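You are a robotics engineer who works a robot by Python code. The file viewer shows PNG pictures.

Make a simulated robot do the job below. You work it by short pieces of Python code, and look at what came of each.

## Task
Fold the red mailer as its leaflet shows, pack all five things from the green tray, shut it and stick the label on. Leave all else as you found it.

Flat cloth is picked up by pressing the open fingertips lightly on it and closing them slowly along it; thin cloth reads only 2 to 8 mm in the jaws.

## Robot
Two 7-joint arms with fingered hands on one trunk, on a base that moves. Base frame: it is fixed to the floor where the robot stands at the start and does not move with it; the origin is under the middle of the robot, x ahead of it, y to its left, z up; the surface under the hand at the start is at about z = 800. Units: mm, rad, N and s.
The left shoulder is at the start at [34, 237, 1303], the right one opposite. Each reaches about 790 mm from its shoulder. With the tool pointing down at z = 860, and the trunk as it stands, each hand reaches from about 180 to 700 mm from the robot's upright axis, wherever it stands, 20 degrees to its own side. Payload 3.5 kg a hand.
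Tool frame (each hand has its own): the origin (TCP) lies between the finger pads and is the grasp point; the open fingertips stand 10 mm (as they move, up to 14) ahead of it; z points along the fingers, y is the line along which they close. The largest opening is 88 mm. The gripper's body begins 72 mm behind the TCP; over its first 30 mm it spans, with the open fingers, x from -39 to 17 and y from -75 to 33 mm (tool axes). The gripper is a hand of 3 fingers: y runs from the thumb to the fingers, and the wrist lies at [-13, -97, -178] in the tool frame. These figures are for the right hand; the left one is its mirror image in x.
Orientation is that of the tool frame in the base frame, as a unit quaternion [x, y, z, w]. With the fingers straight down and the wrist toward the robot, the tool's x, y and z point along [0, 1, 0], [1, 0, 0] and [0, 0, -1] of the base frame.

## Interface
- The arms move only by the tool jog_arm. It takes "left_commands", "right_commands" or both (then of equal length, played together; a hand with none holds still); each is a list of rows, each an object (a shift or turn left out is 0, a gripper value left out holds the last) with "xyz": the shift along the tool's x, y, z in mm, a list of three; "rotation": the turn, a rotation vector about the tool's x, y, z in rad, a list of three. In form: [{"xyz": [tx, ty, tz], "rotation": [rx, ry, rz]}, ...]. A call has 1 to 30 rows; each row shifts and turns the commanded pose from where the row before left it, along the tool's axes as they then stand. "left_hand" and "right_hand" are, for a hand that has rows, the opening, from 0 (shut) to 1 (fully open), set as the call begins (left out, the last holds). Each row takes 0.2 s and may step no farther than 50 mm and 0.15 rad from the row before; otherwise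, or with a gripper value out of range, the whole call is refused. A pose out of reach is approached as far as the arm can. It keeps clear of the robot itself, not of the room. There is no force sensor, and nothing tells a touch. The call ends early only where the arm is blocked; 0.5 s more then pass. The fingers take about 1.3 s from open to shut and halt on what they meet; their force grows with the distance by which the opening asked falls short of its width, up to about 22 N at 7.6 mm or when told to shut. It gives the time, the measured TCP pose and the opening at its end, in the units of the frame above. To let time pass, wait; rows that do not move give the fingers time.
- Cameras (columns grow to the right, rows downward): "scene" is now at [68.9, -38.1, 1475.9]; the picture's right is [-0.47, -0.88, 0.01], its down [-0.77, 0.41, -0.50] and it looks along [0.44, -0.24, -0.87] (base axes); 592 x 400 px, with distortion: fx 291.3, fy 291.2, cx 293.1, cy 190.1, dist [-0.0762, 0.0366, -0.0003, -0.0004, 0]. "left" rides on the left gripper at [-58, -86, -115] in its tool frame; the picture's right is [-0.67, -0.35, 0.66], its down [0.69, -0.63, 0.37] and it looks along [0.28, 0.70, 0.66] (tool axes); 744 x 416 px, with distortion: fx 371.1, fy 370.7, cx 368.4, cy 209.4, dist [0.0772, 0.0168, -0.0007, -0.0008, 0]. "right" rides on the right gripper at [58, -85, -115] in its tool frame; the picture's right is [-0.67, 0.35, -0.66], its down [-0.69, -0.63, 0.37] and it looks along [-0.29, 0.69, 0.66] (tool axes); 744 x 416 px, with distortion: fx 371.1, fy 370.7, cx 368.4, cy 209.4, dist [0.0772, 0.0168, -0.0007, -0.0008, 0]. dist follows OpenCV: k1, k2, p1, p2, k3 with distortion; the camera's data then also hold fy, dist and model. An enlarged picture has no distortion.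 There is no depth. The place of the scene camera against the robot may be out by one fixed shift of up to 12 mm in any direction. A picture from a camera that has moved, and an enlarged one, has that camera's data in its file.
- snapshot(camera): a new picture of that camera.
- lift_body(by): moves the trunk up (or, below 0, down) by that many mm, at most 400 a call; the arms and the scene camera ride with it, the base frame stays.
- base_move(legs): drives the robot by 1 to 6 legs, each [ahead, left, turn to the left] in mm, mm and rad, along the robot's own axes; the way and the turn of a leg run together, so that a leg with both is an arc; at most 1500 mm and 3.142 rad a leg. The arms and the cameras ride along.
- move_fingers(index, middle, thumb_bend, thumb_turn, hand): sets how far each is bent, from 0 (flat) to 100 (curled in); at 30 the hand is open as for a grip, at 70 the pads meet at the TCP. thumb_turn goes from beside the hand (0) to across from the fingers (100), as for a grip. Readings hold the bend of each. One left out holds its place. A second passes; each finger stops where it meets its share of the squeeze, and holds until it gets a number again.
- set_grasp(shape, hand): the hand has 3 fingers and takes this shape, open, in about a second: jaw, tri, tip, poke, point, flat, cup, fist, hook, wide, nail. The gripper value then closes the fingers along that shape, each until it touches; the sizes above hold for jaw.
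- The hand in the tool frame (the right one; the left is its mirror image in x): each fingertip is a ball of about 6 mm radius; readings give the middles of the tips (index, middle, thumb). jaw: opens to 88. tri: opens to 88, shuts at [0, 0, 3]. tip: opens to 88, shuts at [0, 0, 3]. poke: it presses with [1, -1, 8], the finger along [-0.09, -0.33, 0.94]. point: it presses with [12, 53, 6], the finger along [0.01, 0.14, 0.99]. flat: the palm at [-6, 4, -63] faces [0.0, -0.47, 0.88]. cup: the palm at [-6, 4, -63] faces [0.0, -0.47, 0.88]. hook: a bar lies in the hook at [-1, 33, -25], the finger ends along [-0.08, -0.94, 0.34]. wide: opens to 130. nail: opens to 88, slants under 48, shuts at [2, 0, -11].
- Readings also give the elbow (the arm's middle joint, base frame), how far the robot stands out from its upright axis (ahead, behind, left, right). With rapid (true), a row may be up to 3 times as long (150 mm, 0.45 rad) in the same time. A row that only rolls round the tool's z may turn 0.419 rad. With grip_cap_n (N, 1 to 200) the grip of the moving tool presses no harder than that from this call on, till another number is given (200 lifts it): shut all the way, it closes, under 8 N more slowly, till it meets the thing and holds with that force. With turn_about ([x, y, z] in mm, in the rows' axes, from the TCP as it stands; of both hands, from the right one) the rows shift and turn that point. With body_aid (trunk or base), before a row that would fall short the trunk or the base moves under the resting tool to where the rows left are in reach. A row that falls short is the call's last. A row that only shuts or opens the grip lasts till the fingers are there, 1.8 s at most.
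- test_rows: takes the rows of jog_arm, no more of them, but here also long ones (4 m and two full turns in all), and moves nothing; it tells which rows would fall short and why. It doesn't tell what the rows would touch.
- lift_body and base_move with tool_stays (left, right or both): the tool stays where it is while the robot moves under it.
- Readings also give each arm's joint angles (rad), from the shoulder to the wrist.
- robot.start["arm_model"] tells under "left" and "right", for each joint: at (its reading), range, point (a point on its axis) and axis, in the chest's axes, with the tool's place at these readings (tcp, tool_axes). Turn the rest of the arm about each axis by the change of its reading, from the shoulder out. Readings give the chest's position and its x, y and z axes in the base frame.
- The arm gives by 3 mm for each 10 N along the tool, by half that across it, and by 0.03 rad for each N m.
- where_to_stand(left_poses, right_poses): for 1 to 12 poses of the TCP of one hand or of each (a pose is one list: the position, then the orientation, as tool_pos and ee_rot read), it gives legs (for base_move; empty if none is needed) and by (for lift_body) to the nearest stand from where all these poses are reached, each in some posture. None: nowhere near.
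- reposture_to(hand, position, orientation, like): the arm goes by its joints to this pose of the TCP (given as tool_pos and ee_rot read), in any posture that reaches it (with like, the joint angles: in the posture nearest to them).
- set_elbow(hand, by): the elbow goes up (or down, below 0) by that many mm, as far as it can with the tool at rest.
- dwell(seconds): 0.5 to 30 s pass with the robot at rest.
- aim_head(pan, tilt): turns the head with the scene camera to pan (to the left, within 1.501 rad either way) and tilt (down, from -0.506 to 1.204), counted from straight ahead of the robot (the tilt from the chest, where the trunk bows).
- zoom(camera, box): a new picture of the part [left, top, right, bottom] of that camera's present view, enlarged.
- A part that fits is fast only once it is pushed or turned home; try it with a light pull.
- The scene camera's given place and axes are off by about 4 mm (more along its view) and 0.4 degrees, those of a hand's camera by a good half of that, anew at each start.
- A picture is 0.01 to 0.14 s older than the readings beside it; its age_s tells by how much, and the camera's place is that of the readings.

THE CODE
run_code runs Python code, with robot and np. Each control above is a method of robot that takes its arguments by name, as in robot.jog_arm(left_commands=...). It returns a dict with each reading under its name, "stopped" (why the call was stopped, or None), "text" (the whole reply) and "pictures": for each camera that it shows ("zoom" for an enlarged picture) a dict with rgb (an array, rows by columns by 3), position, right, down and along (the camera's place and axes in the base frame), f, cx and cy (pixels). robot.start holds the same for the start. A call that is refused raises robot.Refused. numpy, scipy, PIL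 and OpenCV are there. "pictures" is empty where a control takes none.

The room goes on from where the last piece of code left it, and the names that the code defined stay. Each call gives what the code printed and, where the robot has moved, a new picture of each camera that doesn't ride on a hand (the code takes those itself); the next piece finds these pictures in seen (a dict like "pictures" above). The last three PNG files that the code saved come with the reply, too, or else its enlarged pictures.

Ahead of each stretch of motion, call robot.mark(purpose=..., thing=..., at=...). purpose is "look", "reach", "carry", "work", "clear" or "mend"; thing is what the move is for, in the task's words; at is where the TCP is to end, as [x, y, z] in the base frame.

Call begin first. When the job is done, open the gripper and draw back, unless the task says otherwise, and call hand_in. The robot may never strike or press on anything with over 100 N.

Request:
begin()

```text
The code runs in /workdir/runs/start0.
time_s: 0.0
left_tool_pos: [542.1, -25.9, 1104.1]
left_ee_rot: [0.707, 0.707, 0.0, -0.001]
left_width: 87.7
left_shape: jaw
left_bend: [30.0, 30.0, 30.0, 97.0]
left_fingertips: [[-5.2, 49.0, 1.8], [8.8, 50.6, 3.1], [-0.5, -49.7, 1.0]]
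left_joint angles: [1.087, 0.143, -0.646, 1.442, 1.019, -2.096, 1.628]
left_elbow: [302.8, 211.1, 1167.4]
right_tool_pos: [340.3, -457.2, 990.5]
right_ee_rot: [0.707, 0.707, 0.0, -0.001]
right_width: 87.5
right_shape: jaw
right_bend: [30.0, 30.0, 30.0, 97.0]
right_fingertips: [[5.3, 48.8, 2.4], [-8.5, 49.8, 3.1], [-0.6, -50.3, 0.9]]
right_joint angles: [-0.417, 1.768, -0.18, 2.075, 0.92, -0.494, 1.101]
right_elbow: [17.2, -541.7, 1341.6]
trunk travel left (down, up): [-368.0, 87.0]
robot x, y, heading: [0.4, -3.9, -0.001]
stands out: [606.0, 230.0, 301.0, 606.0]
chest position: [-20.6, -2.0, 1293.8]
chest axes: [[0.9997, 0.0, -0.0232], [0.0, 1.0, 0.0018], [0.0232, -0.0018, 0.9997]]
head pan, tilt: [-0.492, 1.028]
at 0 s; pictures: scene
```

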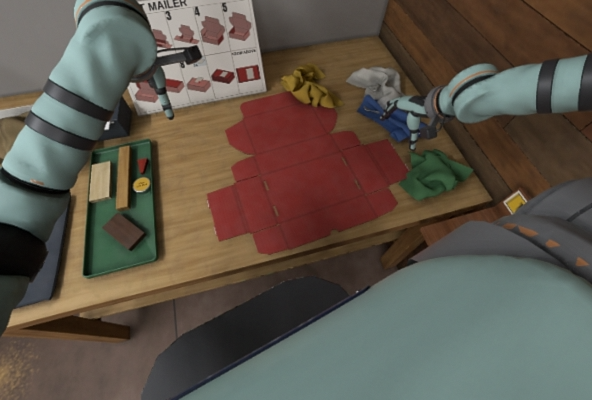

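```python
import numpy as np, cv2
from PIL import Image
print(robot.start.keys())
for k,v in robot.start.items():
    if k not in ('pictures','text'): print(k, v)
p=robot.start['pictures']['scene']
print({k:v for k,v in p.items() if k!='rgb'})
z=robot.zoom(camera='scene', box=[120,0,280,120])
print(z['text'])
z2=robot.zoom(camera='scene', box=[190,70,430,270])
z3=robot.zoom(camera='scene', box=[50,110,200,290])
```

```text
dict_keys(['stopped', 'text', 'time_s', 'left_tool_pos', 'left_ee_rot', 'left_width', 'left_shape', 'left_bend', 'left_fingertips', 'left_joint angles', 'left_elbow', 'right_tool_pos', 'right_ee_rot', 'right_width', 'right_shape', 'right_bend', 'right_fingertips', 'right_joint angles', 'right_elbow', 'trunk travel left (down, up)', 'robot x, y, heading', 'stands out', 'chest position', 'chest axes', 'head pan, tilt', 'pictures', 'arm_model'])
stopped None
time_s 0.0
left_tool_pos [542.1, -25.9, 1104.1]
left_ee_rot [0.707, 0.707, 0.0, -0.001]
left_width 87.7
left_shape jaw
left_bend [30.0, 30.0, 30.0, 97.0]
left_fingertips [[-5.2, 49.0, 1.8], [8.8, 50.6, 3.1], [-0.5, -49.7, 1.0]]
left_joint angles [1.087, 0.143, -0.646, 1.442, 1.019, -2.096, 1.628]
left_elbow [302.8, 211.1, 1167.4]
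right_tool_pos [340.3, -457.2, 990.5]
right_ee_rot [0.707, 0.707, 0.0, -0.001]
right_width 87.5
right_shape jaw
right_bend [30.0, 30.0, 30.0, 97.0]
right_fingertips [[5.3, 48.8, 2.4], [-8.5, 49.8, 3.1], [-0.6, -50.3, 0.9]]
right_joint angles [-0.417, 1.768, -0.18, 2.075, 0.92, -0.494, 1.101]
right_elbow [17.2, -541.7, 1341.6]
trunk travel left (down, up) [-368.0, 87.0]
robot x, y, heading [0.4, -3.9, -0.001]
stands out [606.0, 230.0, 301.0, 606.0]
chest position [-20.6, -2.0, 1293.8]
chest axes [[0.9997, 0.0, -0.0232], [0.0, 1.0, 0.0018], [0.0232, -0.0018, 0.9997]]
head pan, tilt [-0.492, 1.028]
arm_model {'left': {'at': [1.08751, 0.14224, -0.64612, 1.44217, 1.0198, -2.09649, 1.62892], 'range': [[-1.15192, 2.96706], [-0.40143, 2.56563], [-2.56563, 2.56563], [0.03491, 2.51327], [-2.86234, 2.86234], [-2.86234, 2.86234], [-3.00197, 3.00197]], 'point': [[37.7, 175.4, 0.8], [55.4, 239.7, 10.9], [134.4, 238.3, -32.7], [327.2, 212.3, -118.9], [387.5, 143.0, -91.1], [464.5, -9.5, 1.6], [498.7, -9.6, -41.5]], 'axis': [[0.0005, -0.9559, -0.2938], [0.4632, -0.2601, 0.8472], [-0.8753, 0.0153, 0.4833], [-0.3896, -0.6142, -0.6862], [-0.3963, 0.7844, -0.4771], [-0.9882, 0.0504, -0.1447], [-0.6208, 0.0024, 0.7839]], 'slides': [False, False, False, False, False, False, False], 'tcp': [565.6, -22.7, -173.8], 'tool_axes': [[0.0005, 1.0, -0.0027], [0.9997, -0.0004, 0.024], [0.024, -0.0027, -0.9997]]}, 'right': {'at': [-0.41644, 1.76732, -0.1789, 2.0752, 0.91944, -0.49445, 1.102], 'range': [[-1.15192, 2.96706], [-0.40143, 2.56563], [-2.56563, 2.56563], [0.03491, 2.51327], [-2.86234, 2.86234], [-2.86234, 2.86234], [-3.00197, 3.00197]], 'point': [[37.7, -170.6, 1.5], [29.7, -237.5, 3.2], [25.9, -325.8, 21.8], [40.9, -536.2, 49.5], [119.7, -531.7, -5.0], [264.8, -465.2, -116.0], [298.9, -465.3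, -159.1]], 'axis': [[-0.0006, -0.9548, 0.2973], [-0.9152, 0.1203, 0.3846], [-0.0422, -0.9778, 0.2054], [0.5573, 0.1477, 0.8171], [0.7464, 0.3421, -0.5709], [0.9164, -0.3905, 0.088], [0.6204, -0.0018, -0.7843]], 'slides': [False, False, False, False, False, False, False], 'tcp': [365.8, -453.0, -291.5], 'tool_axes': [[-0.0006, 1.0, -0.0028], [0.9997, 0.0007, 0.0234], [0.0234, -0.0027, -0.9997]]}}
{'position': array([  68.9,  -38.1, 1475.9]), 'right': array([-0.4723, -0.8814,  0.0094]), 'down': array([-0.7663,  0.4053, -0.4985]), 'along': array([ 0.4356, -0.2426, -0.8668]), 'f': 291.3, 'cx': 293.1, 'cy': 190.1, 'fy': 291.2, 'dist': array([-0.0762,  0.0366, -0.0003, -0.0004,  0.    ]), 'model': 'radial', 'age_s': 0.05}
3.14 times; it has an f, cx and cy of its own
at 0 s; pictures: 002_zoom.png, 003_zoom.png, 004_zoom.png
```

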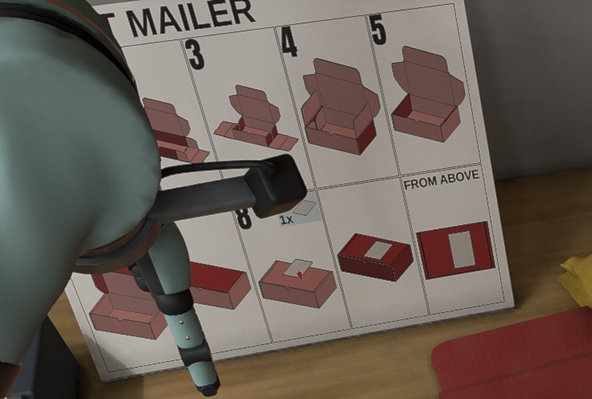

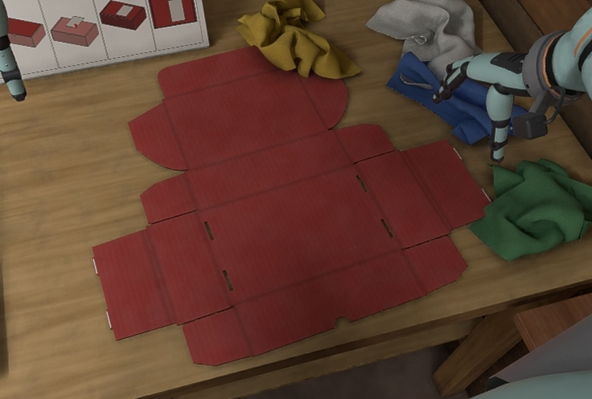

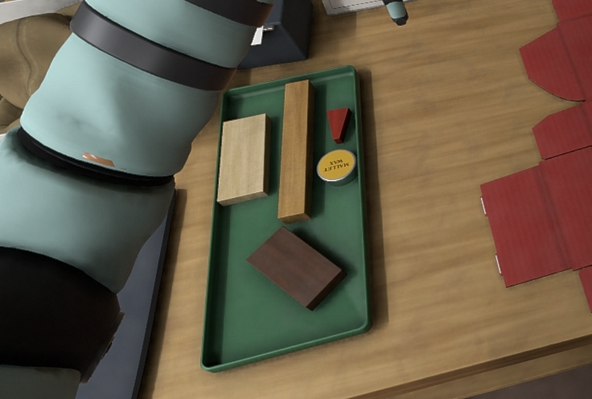

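```python
import os
def save(p,name,scale=1):
    im=Image.fromarray(np.asarray(p['rgb']).astype(np.uint8))
    if scale!=1: im=im.resize((int(im.width*scale),int(im.height*scale)),Image.LANCZOS)
    im.save(name)
l=robot.snapshot(camera='left'); r=robot.snapshot(camera='right')
print(l['text']); print(l['pictures'].keys())
L0=l['pictures']['left']; R0=r['pictures']['right']
print({k:v for k,v in L0.items() if k!='rgb'})
print({k:v for k,v in R0.items() if k!='rgb'})
save(L0,'l.png',1.5); save(R0,'r.png',1.5); save(robot.start['pictures']['scene'],'s.png',2)
print(os.listdir('.'))
```

```text
taken
dict_keys(['left'])
{'position': array([ 458.7,  -86. , 1216.9]), 'right': array([-0.3499, -0.6688, -0.656 ]), 'down': array([-0.6298,  0.6864, -0.3637]), 'along': array([ 0.6936,  0.2859, -0.6613]), 'f': 371.1, 'cx': 368.4, 'cy': 209.4, 'fy': 370.7, 'dist': array([ 0.0772,  0.0168, -0.0007, -0.0008,  0.    ]), 'model': 'radial', 'age_s': 0.029}
{'position': array([ 253.8, -398.5, 1104.2]), 'right': array([ 0.3502, -0.6686,  0.6561]), 'down': array([-0.6298, -0.6865, -0.3634]), 'along': array([ 0.6933, -0.2858, -0.6615]), 'f': 371.1, 'cx': 368.4, 'cy': 209.4, 'fy': 370.7, 'dist': array([ 0.0772,  0.0168, -0.0007, -0.0008,  0.    ]), 'model': 'radial', 'age_s': 0.049}
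['now.json', '.link', 'r.png', '.new', '.mark', 's.png', '.shown', 'l.png', 'printed.txt', 'pics']
at 0 s; pictures: l.png, r.png, s.png
```

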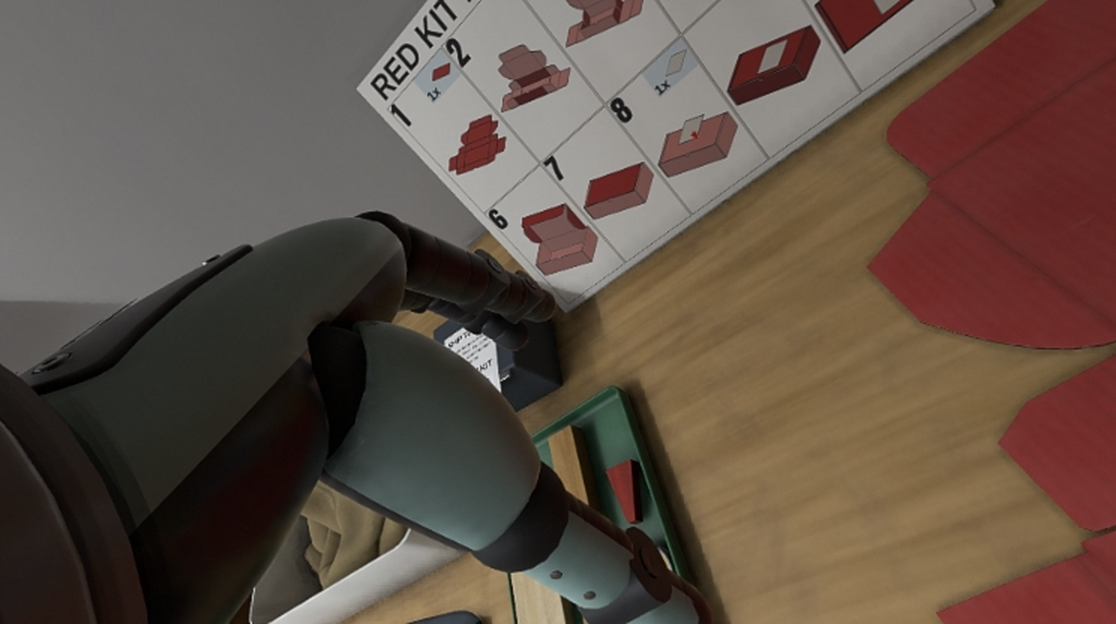

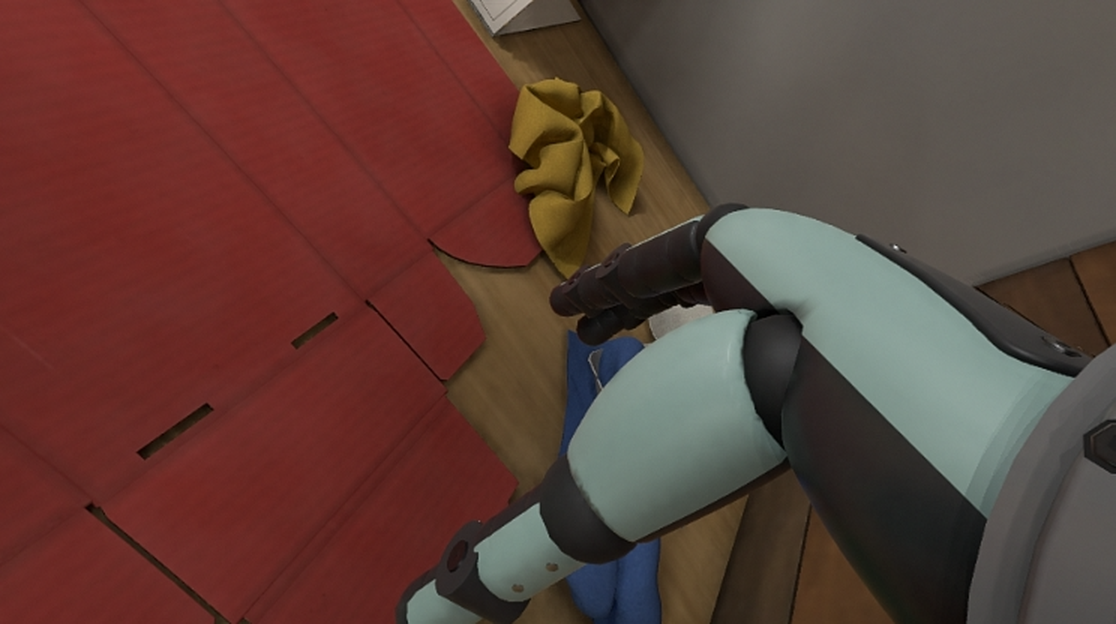

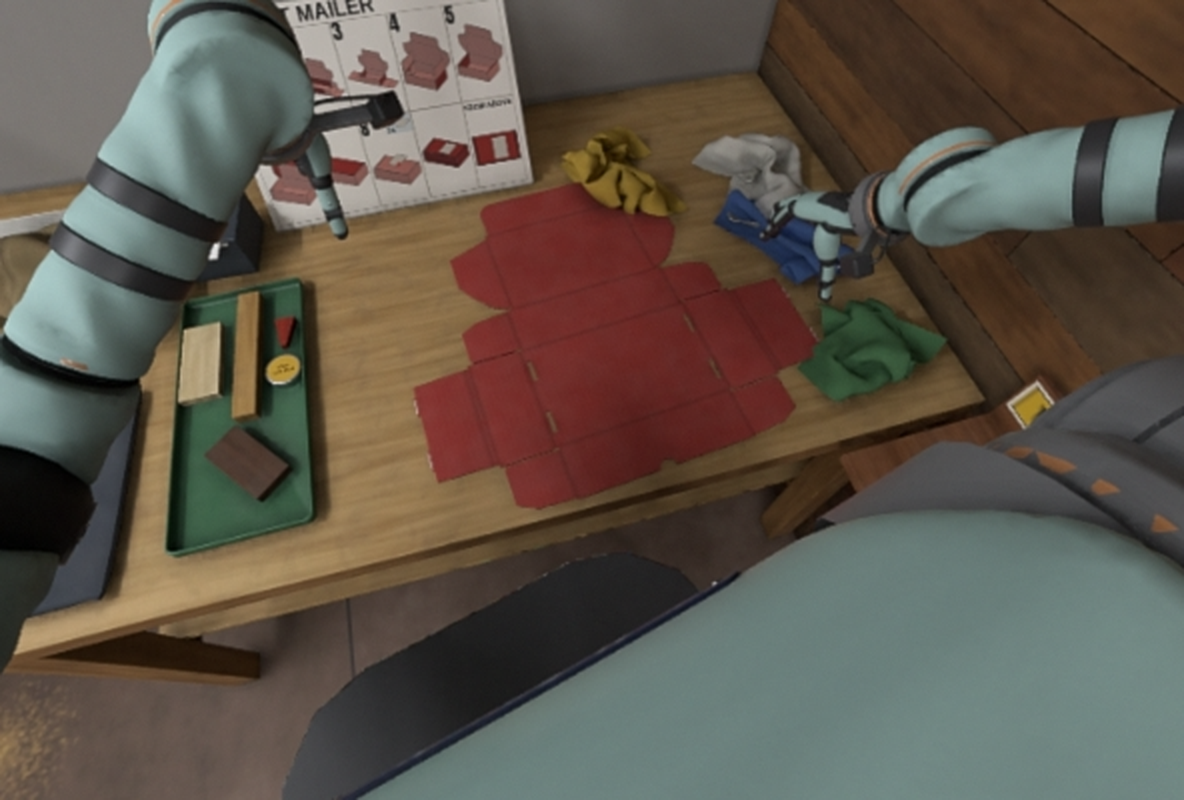

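```python
def zs(cam,box,name=None,scale=1.5,rot=0):
    z=robot.zoom(camera=cam,box=box); p=z['pictures']['zoom']
    if name:
        im=Image.fromarray(np.asarray(p['rgb']).astype(np.uint8))
        im=im.resize((int(im.width*scale),int(im.height*scale)),Image.LANCZOS)
        if rot: im=im.rotate(rot,expand=True,resample=Image.BICUBIC)
        im.save(name)
    return p
a=zs('left',[265,15,395,125],'a.png',2)
b=zs('left',[320,85,450,200],'b.png',2)
c=zs('left',[420,0,570,125],'c.png',2)
```

```text
at 0 s; pictures: a.png, b.png, c.png
```

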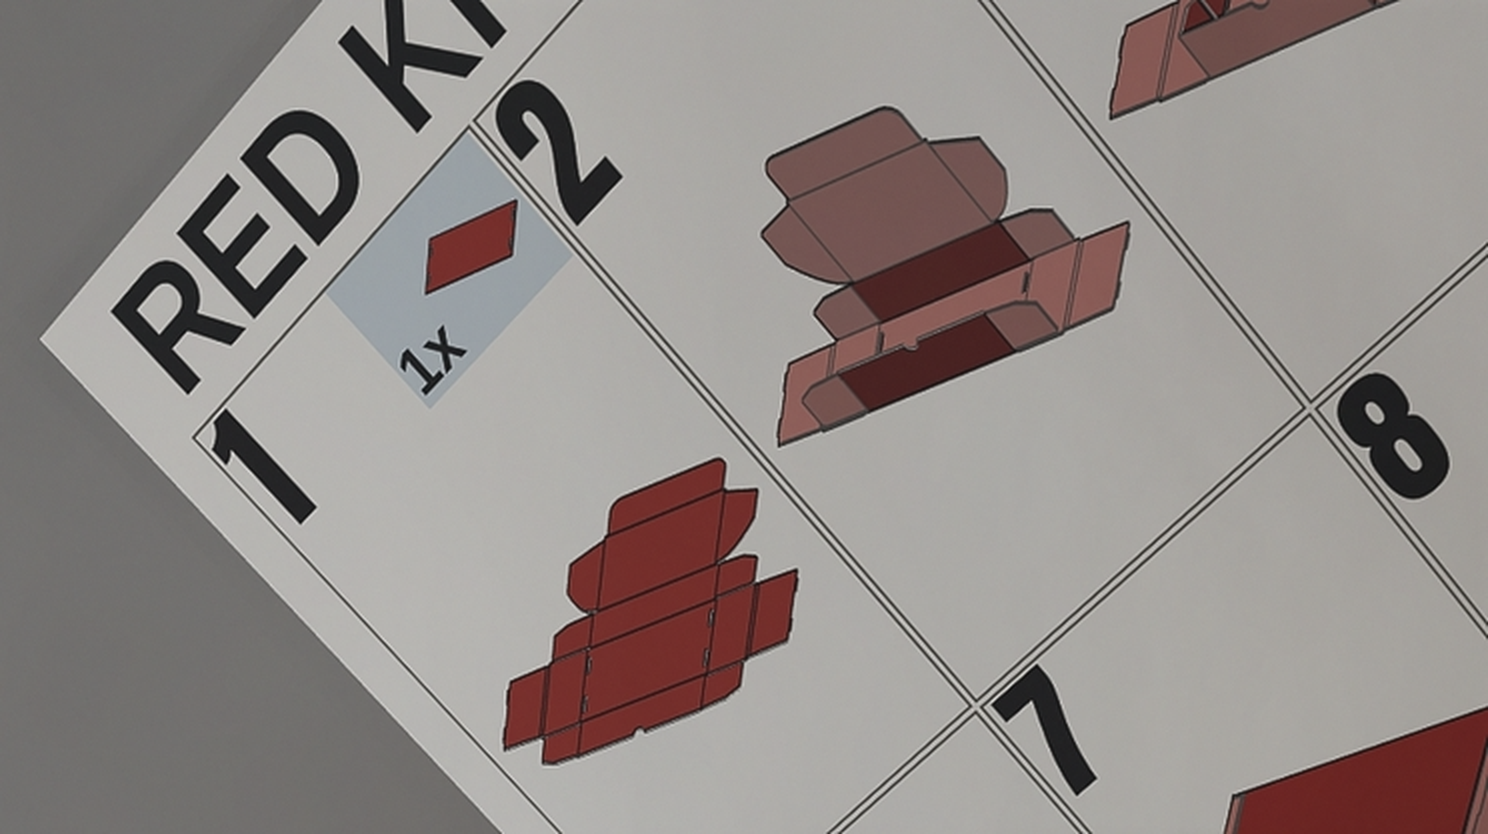

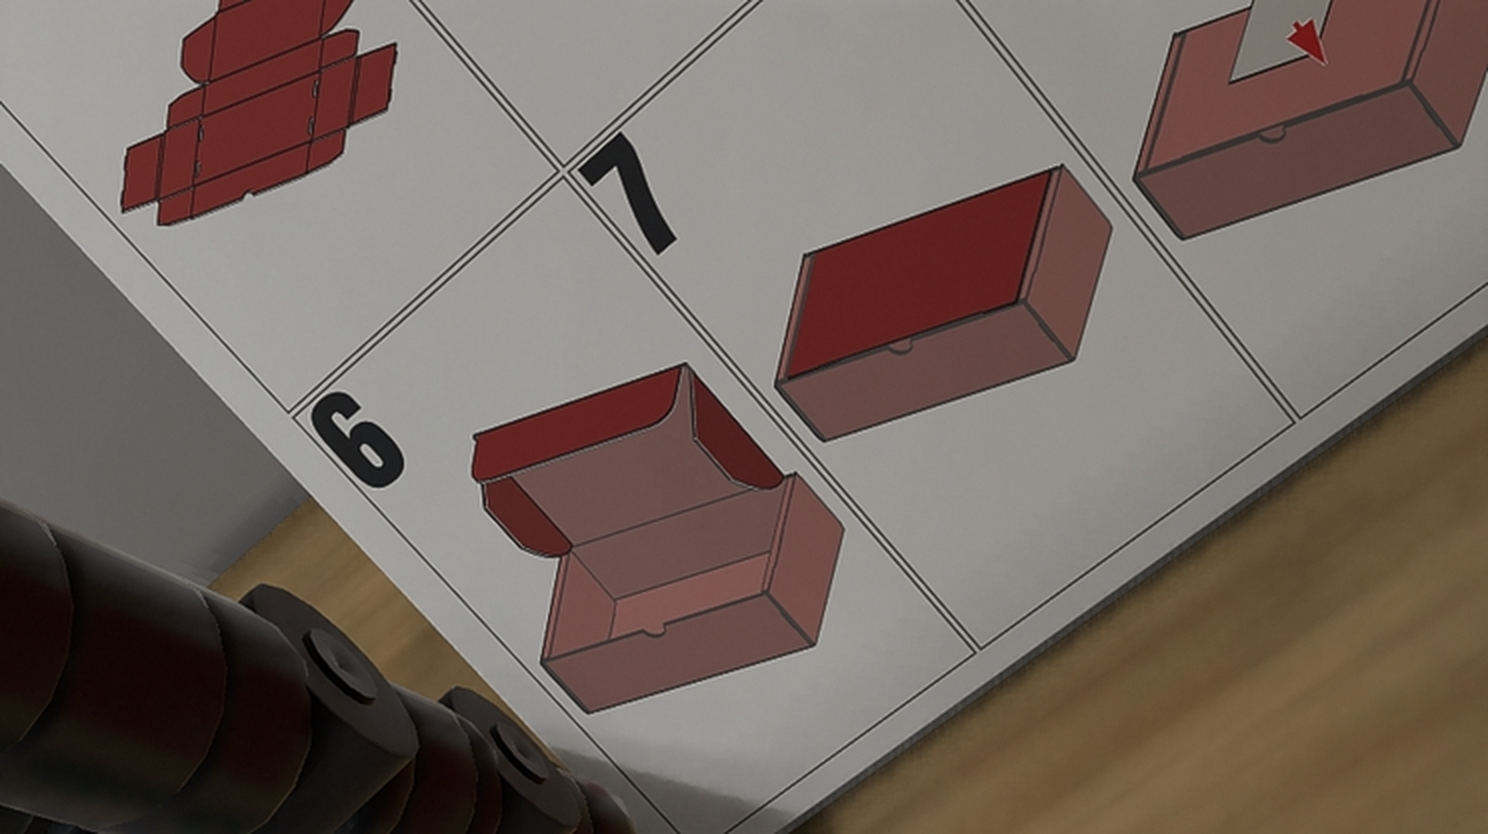

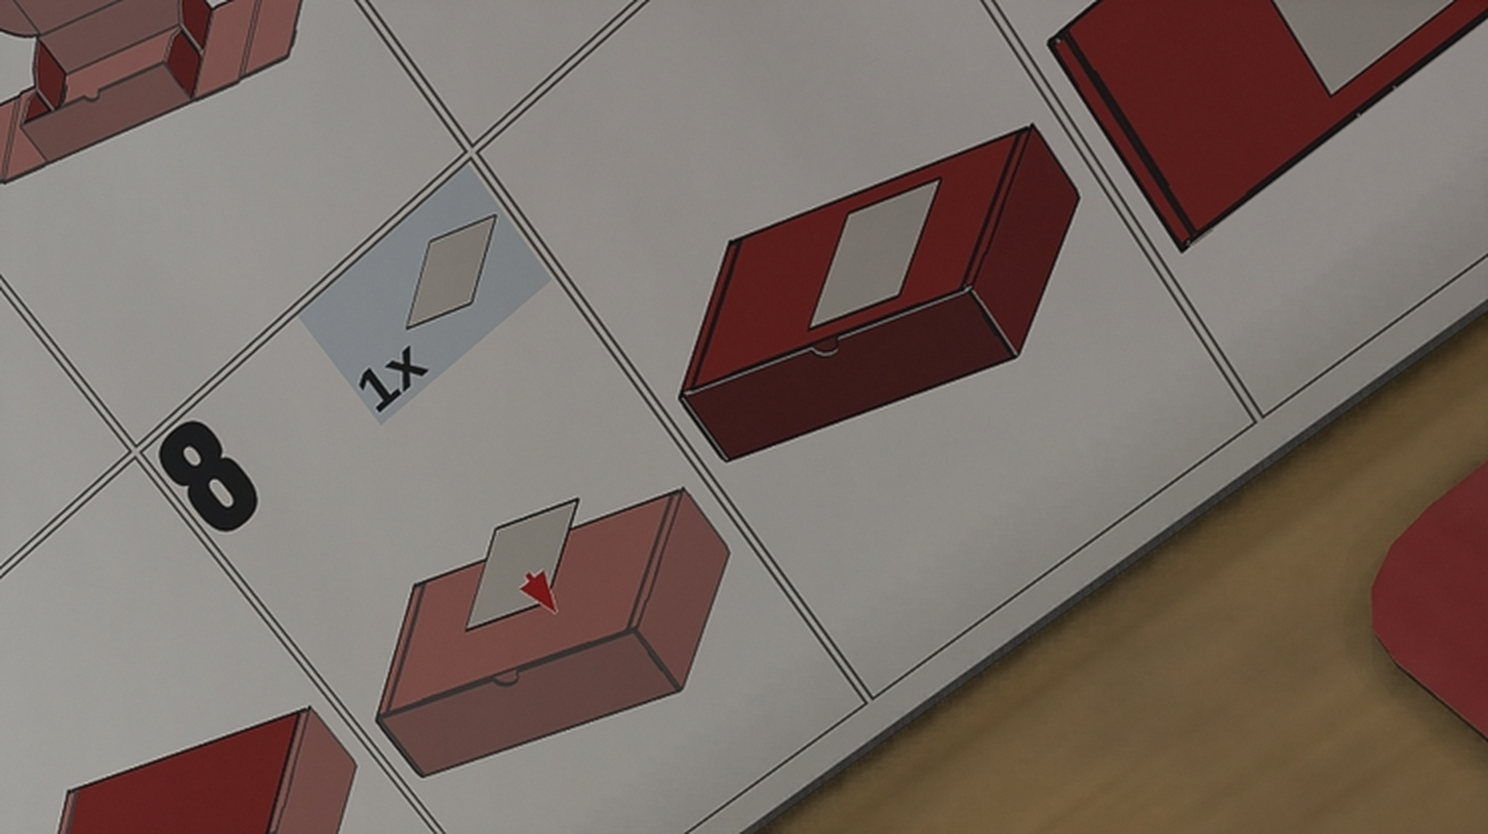

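```python
a=zs('scene',[150,8,215,52],'a.png',2)
b=zs('scene',[195,4,260,52],'b.png',2)
c=zs('scene',[180,45,270,100],'c.png',2)
```

```text
at 0 s; pictures: a.png, b.png, c.png
```

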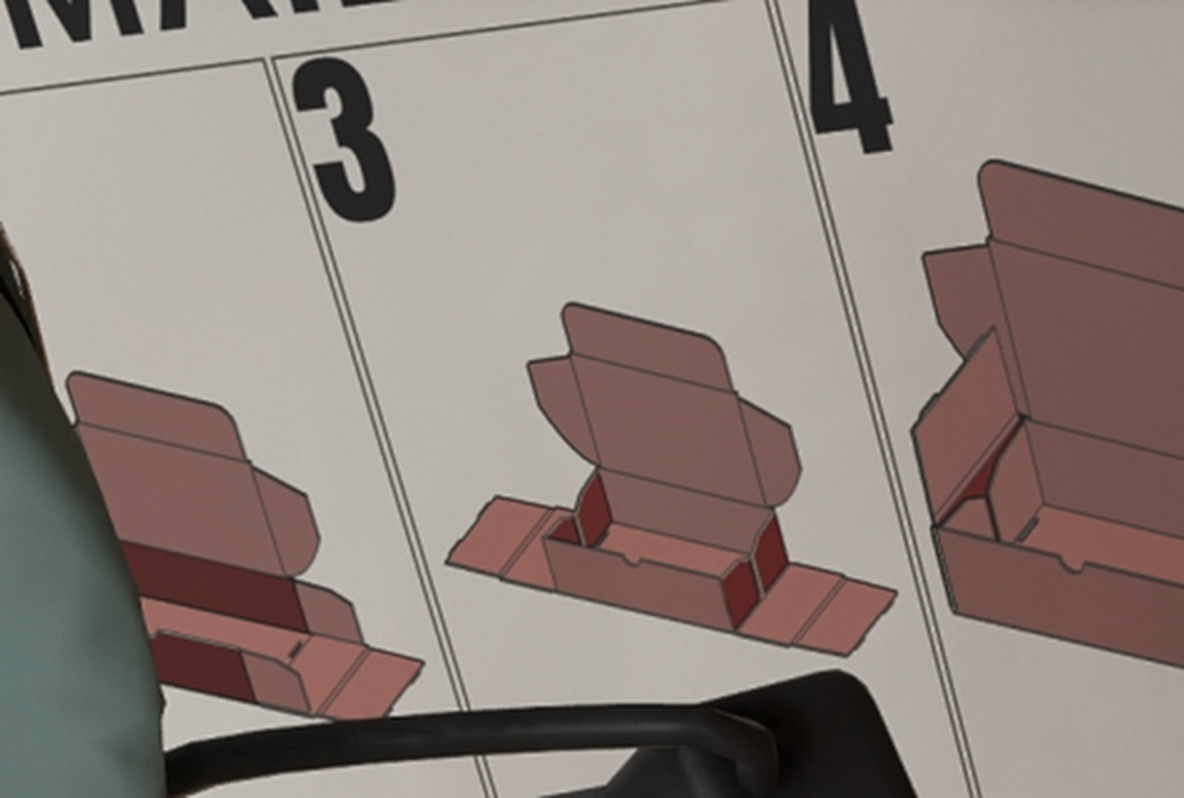

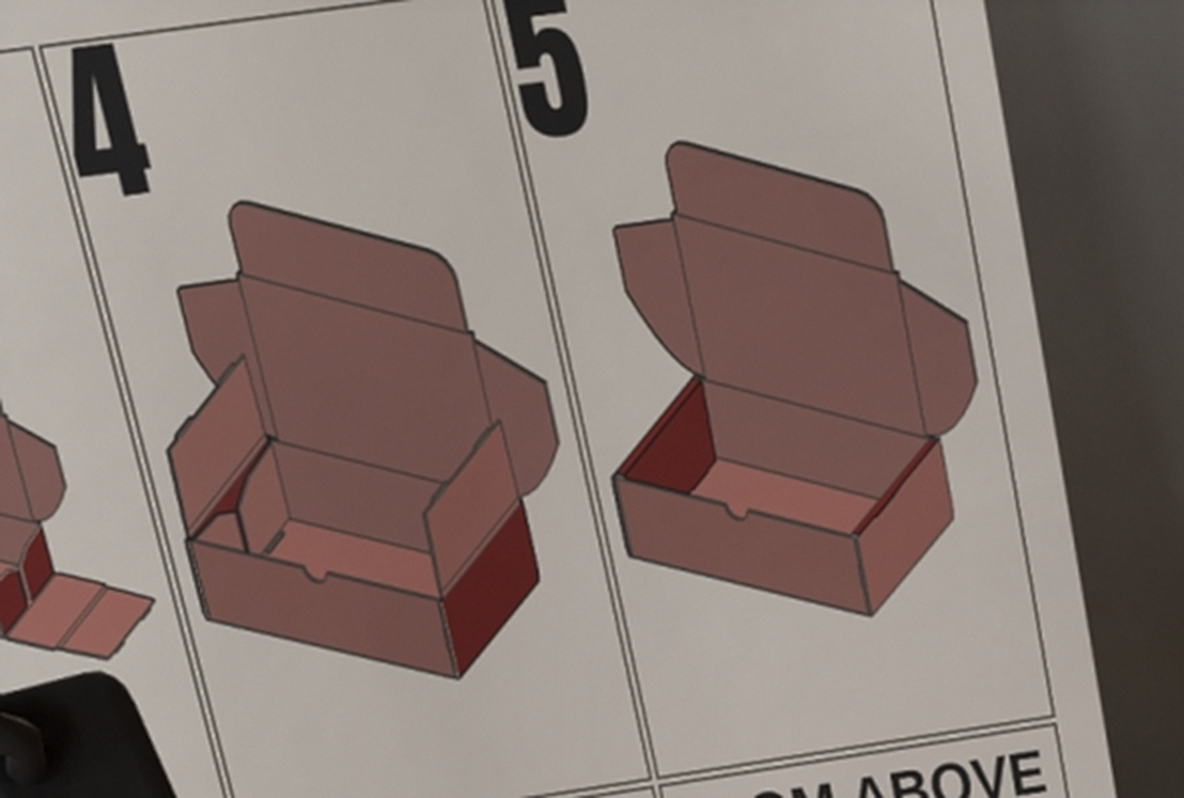

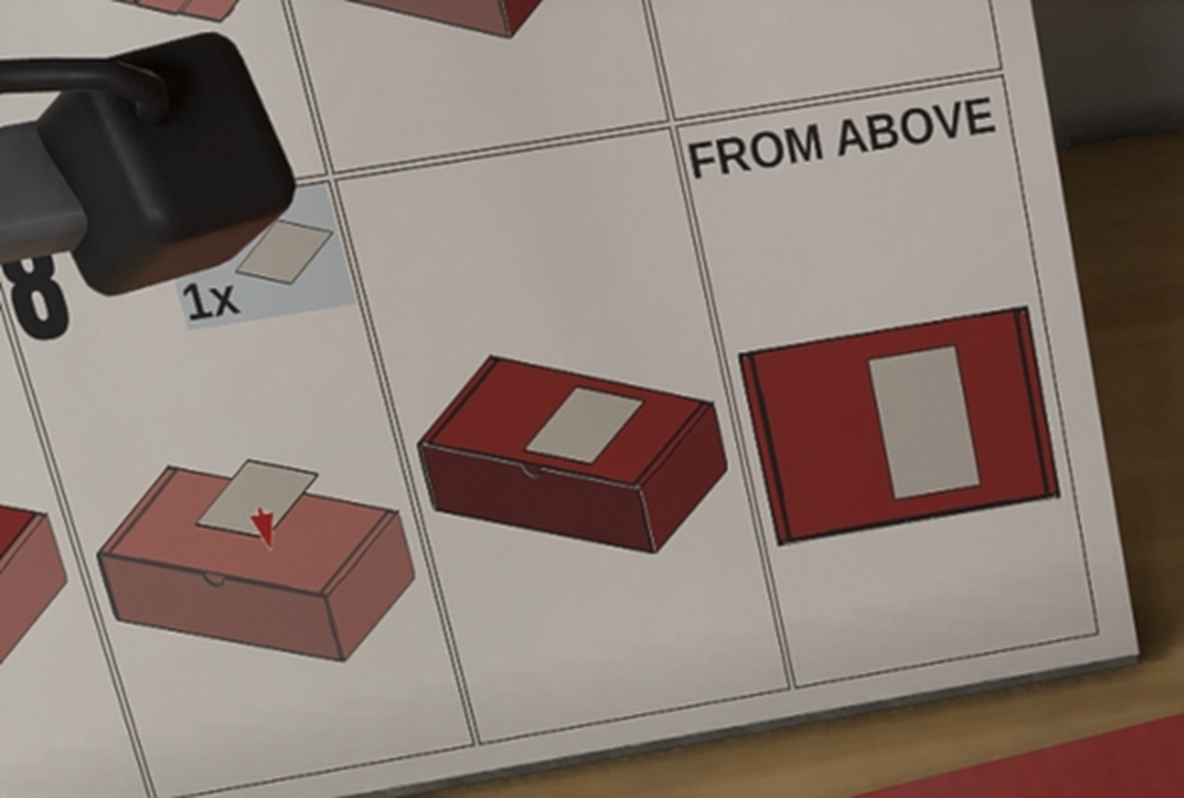

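```python
from scipy.spatial.transform import Rotation as Rot
def camR(p):
    M=np.array([p['right'],p['down'],p['along']],float)
    U,S,Vt=np.linalg.svd(M); return U@Vt
def proj(p,P):
    P=np.atleast_2d(np.asarray(P,float)); X=(P-p['position'])@camR(p).T
    x=X[:,0]/X[:,2]; y=X[:,1]/X[:,2]
    d=p.get('dist')
    if d is not None and np.any(d):
        k1,k2,p1,p2,k3=d; r2=x*x+y*y; f=1+k1*r2+k2*r2*r2+k3*r2**3
        x,y=x*f+2*p1*x*y+p2*(r2+2*x*x), y*f+p1*(r2+2*y*y)+2*p2*x*y
    uv=np.c_[p['f']*x+p['cx'], p.get('fy',p['f'])*y+p['cy']]
    uv[X[:,2]<=1]=-1e4
    return uv
def ray(p,u,v):
    K=np.array([[p['f'],0,p['cx']],[0,p.get('fy',p['f']),p['cy']],[0,0,1]],float)
    d=p.get('dist'); d=np.zeros(5) if d is None else np.asarray(d,float)
    x,y=cv2.undistortPoints(np.array([[[u,v]]],float),K,d)[0,0]
    r=camR(p).T@np.array([x,y,1.]); return r/np.linalg.norm(r)
def hit(p,u,v,z):
    r=ray(p,u,v); o=np.asarray(p['position'],float); return o+r*(z-o[2])/r[2]
def tri(obs):
    A=np.zeros((3,3)); b=np.zeros(3)
    for p,u,v in obs:
        r=ray(p,u,v); M=np.eye(3)-np.outer(r,r); A+=M; b+=M@p['position']
    X=np.linalg.solve(A,b)
    return X,[np.round(np.linalg.norm(np.cross(X-p['position'],ray(p,u,v))),1) for p,u,v in obs]
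def ortho(ps,x0,x1,y0,y1,z,s=2,grid=50,name=None):
    # up = +x, right = -y
    xs=np.arange(x1,x0,-1/s); ys=np.arange(y1,y0,-1/s)
    X,Y=np.meshgrid(xs,ys,indexing='ij'); P=np.c_[X.ravel(),Y.ravel(),np.full(X.size,z)]
    out=np.zeros(X.shape+(3,),np.uint8)
    if isinstance(ps,dict): ps=[ps]
    for p in ps:
        uv=proj(p,P).reshape(X.shape+(2,)).astype(np.float32); im=np.asarray(p['rgb']).astype(np.uint8)
        o=cv2.remap(im,uv[...,0],uv[...,1],cv2.INTER_CUBIC)
        m=(uv[...,0]>1)&(uv[...,1]>1)&(uv[...,0]<im.shape[1]-2)&(uv[...,1]<im.shape[0]-2)
        out[m]=o[m]
    raw=out.copy()
    if grid:
        for x in np.arange(np.ceil(x0/grid)*grid,x1,grid):
            r=int(round((x1-x)*s)); cv2.putText(out,str(int(x)),(2,r-2),0,0.45,(255,255,0),1)
            for y in np.arange(np.ceil(y0/grid)*grid,y1,grid):
                c=int(round((y1-y)*s)); cv2.drawMarker(out,(c,r),(0,255,255),cv2.MARKER_CROSS,6,1)
        for y in np.arange(np.ceil(y0/grid)*grid,y1,grid):
            c=int(round((y1-y)*s)); cv2.putText(out,str(int(y)),(c+2,12),0,0.45,(255,255,0),1)
    if name: Image.fromarray(out).save(name)
    return raw
S0=robot.start['pictures']['scene']
tiles=[]
for u in range(20,500,110):
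    for v in range(0,300,72):
        tiles.append(robot.zoom(camera='scene',box=[u,v,u+120,v+81])['pictures']['zoom'])
print({k:v for k,v in tiles[0].items() if k!='rgb'})
o=ortho([S0]+tiles,100,900,-750,450,800,s=1.3,name='a.png')
o=ortho([R0],200,800,-650,0,800,s=1.5,name='b.png')
o=ortho([L0],300,900,-350,350,800,s=1.5,name='c.png')
```

```text
{'position': array([  68.9,  -38.1, 1475.9]), 'right': array([-0.4723, -0.8814,  0.0094]), 'down': array([-0.7663,  0.4053, -0.4985]), 'along': array([ 0.4356, -0.2426, -0.8668]), 'f': 1356.1, 'cx': 1322.3, 'cy': 920.0, 'age_s': 0.05}
at 0 s; pictures: a.png, b.png, c.png
```

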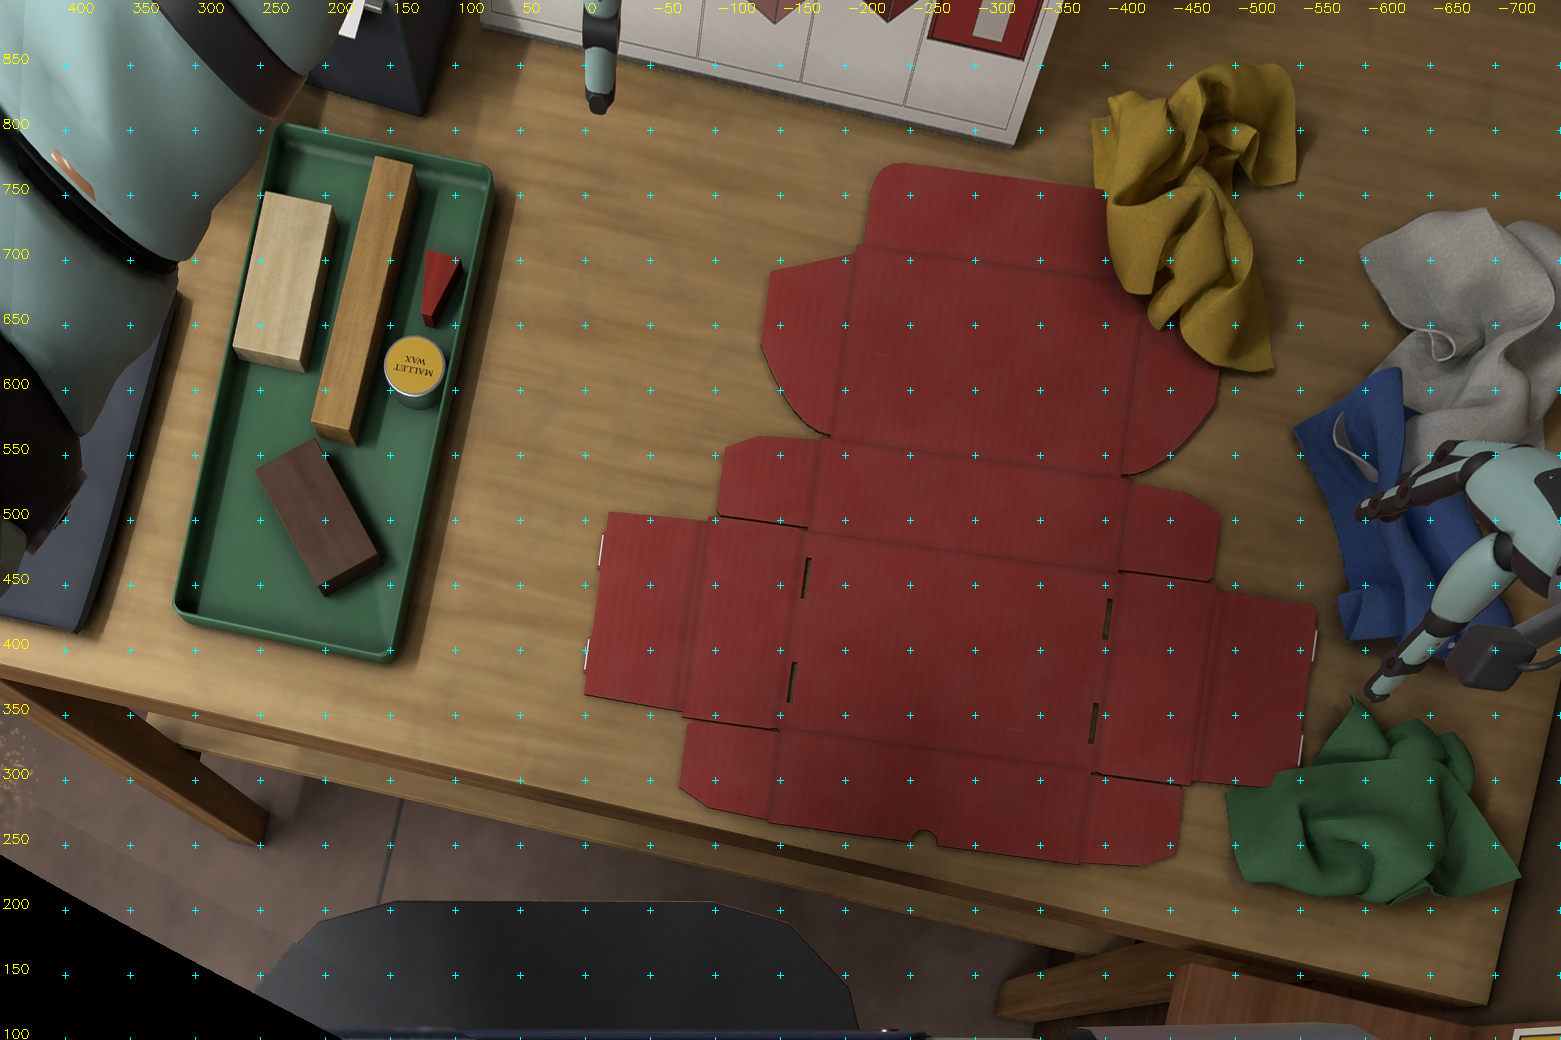

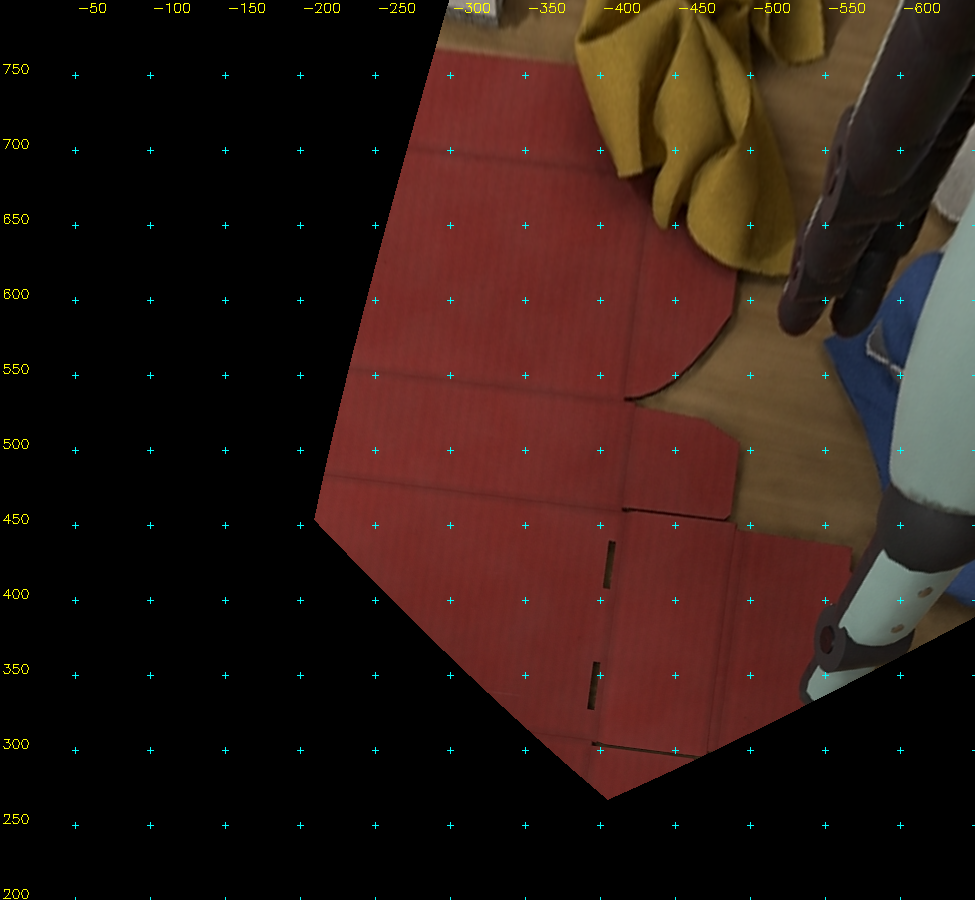

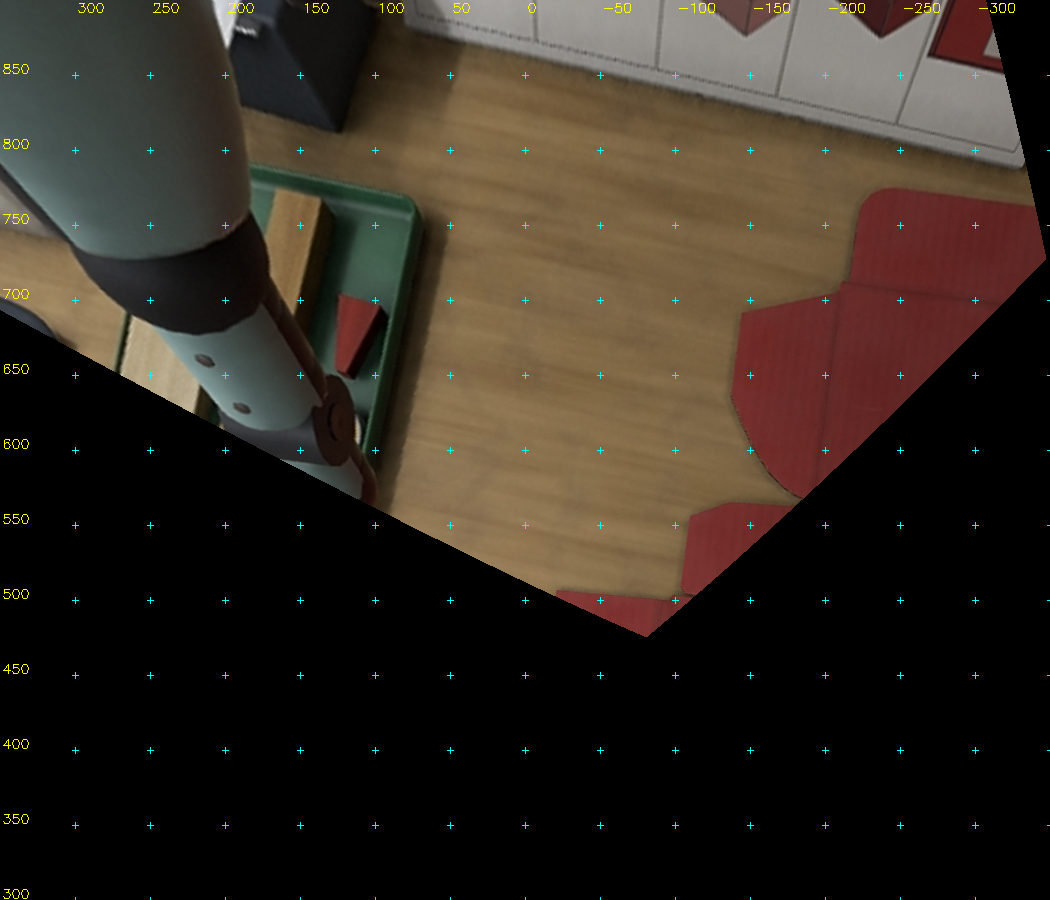

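```python
a=zs('right',[310,30,470,200],'a.png',2)
b=zs('scene',[375,130,485,205],'b.png',2)
c=zs('scene',[255,55,355,125],'c.png',2)
```

```text
at 0 s; pictures: a.png, b.png, c.png
```

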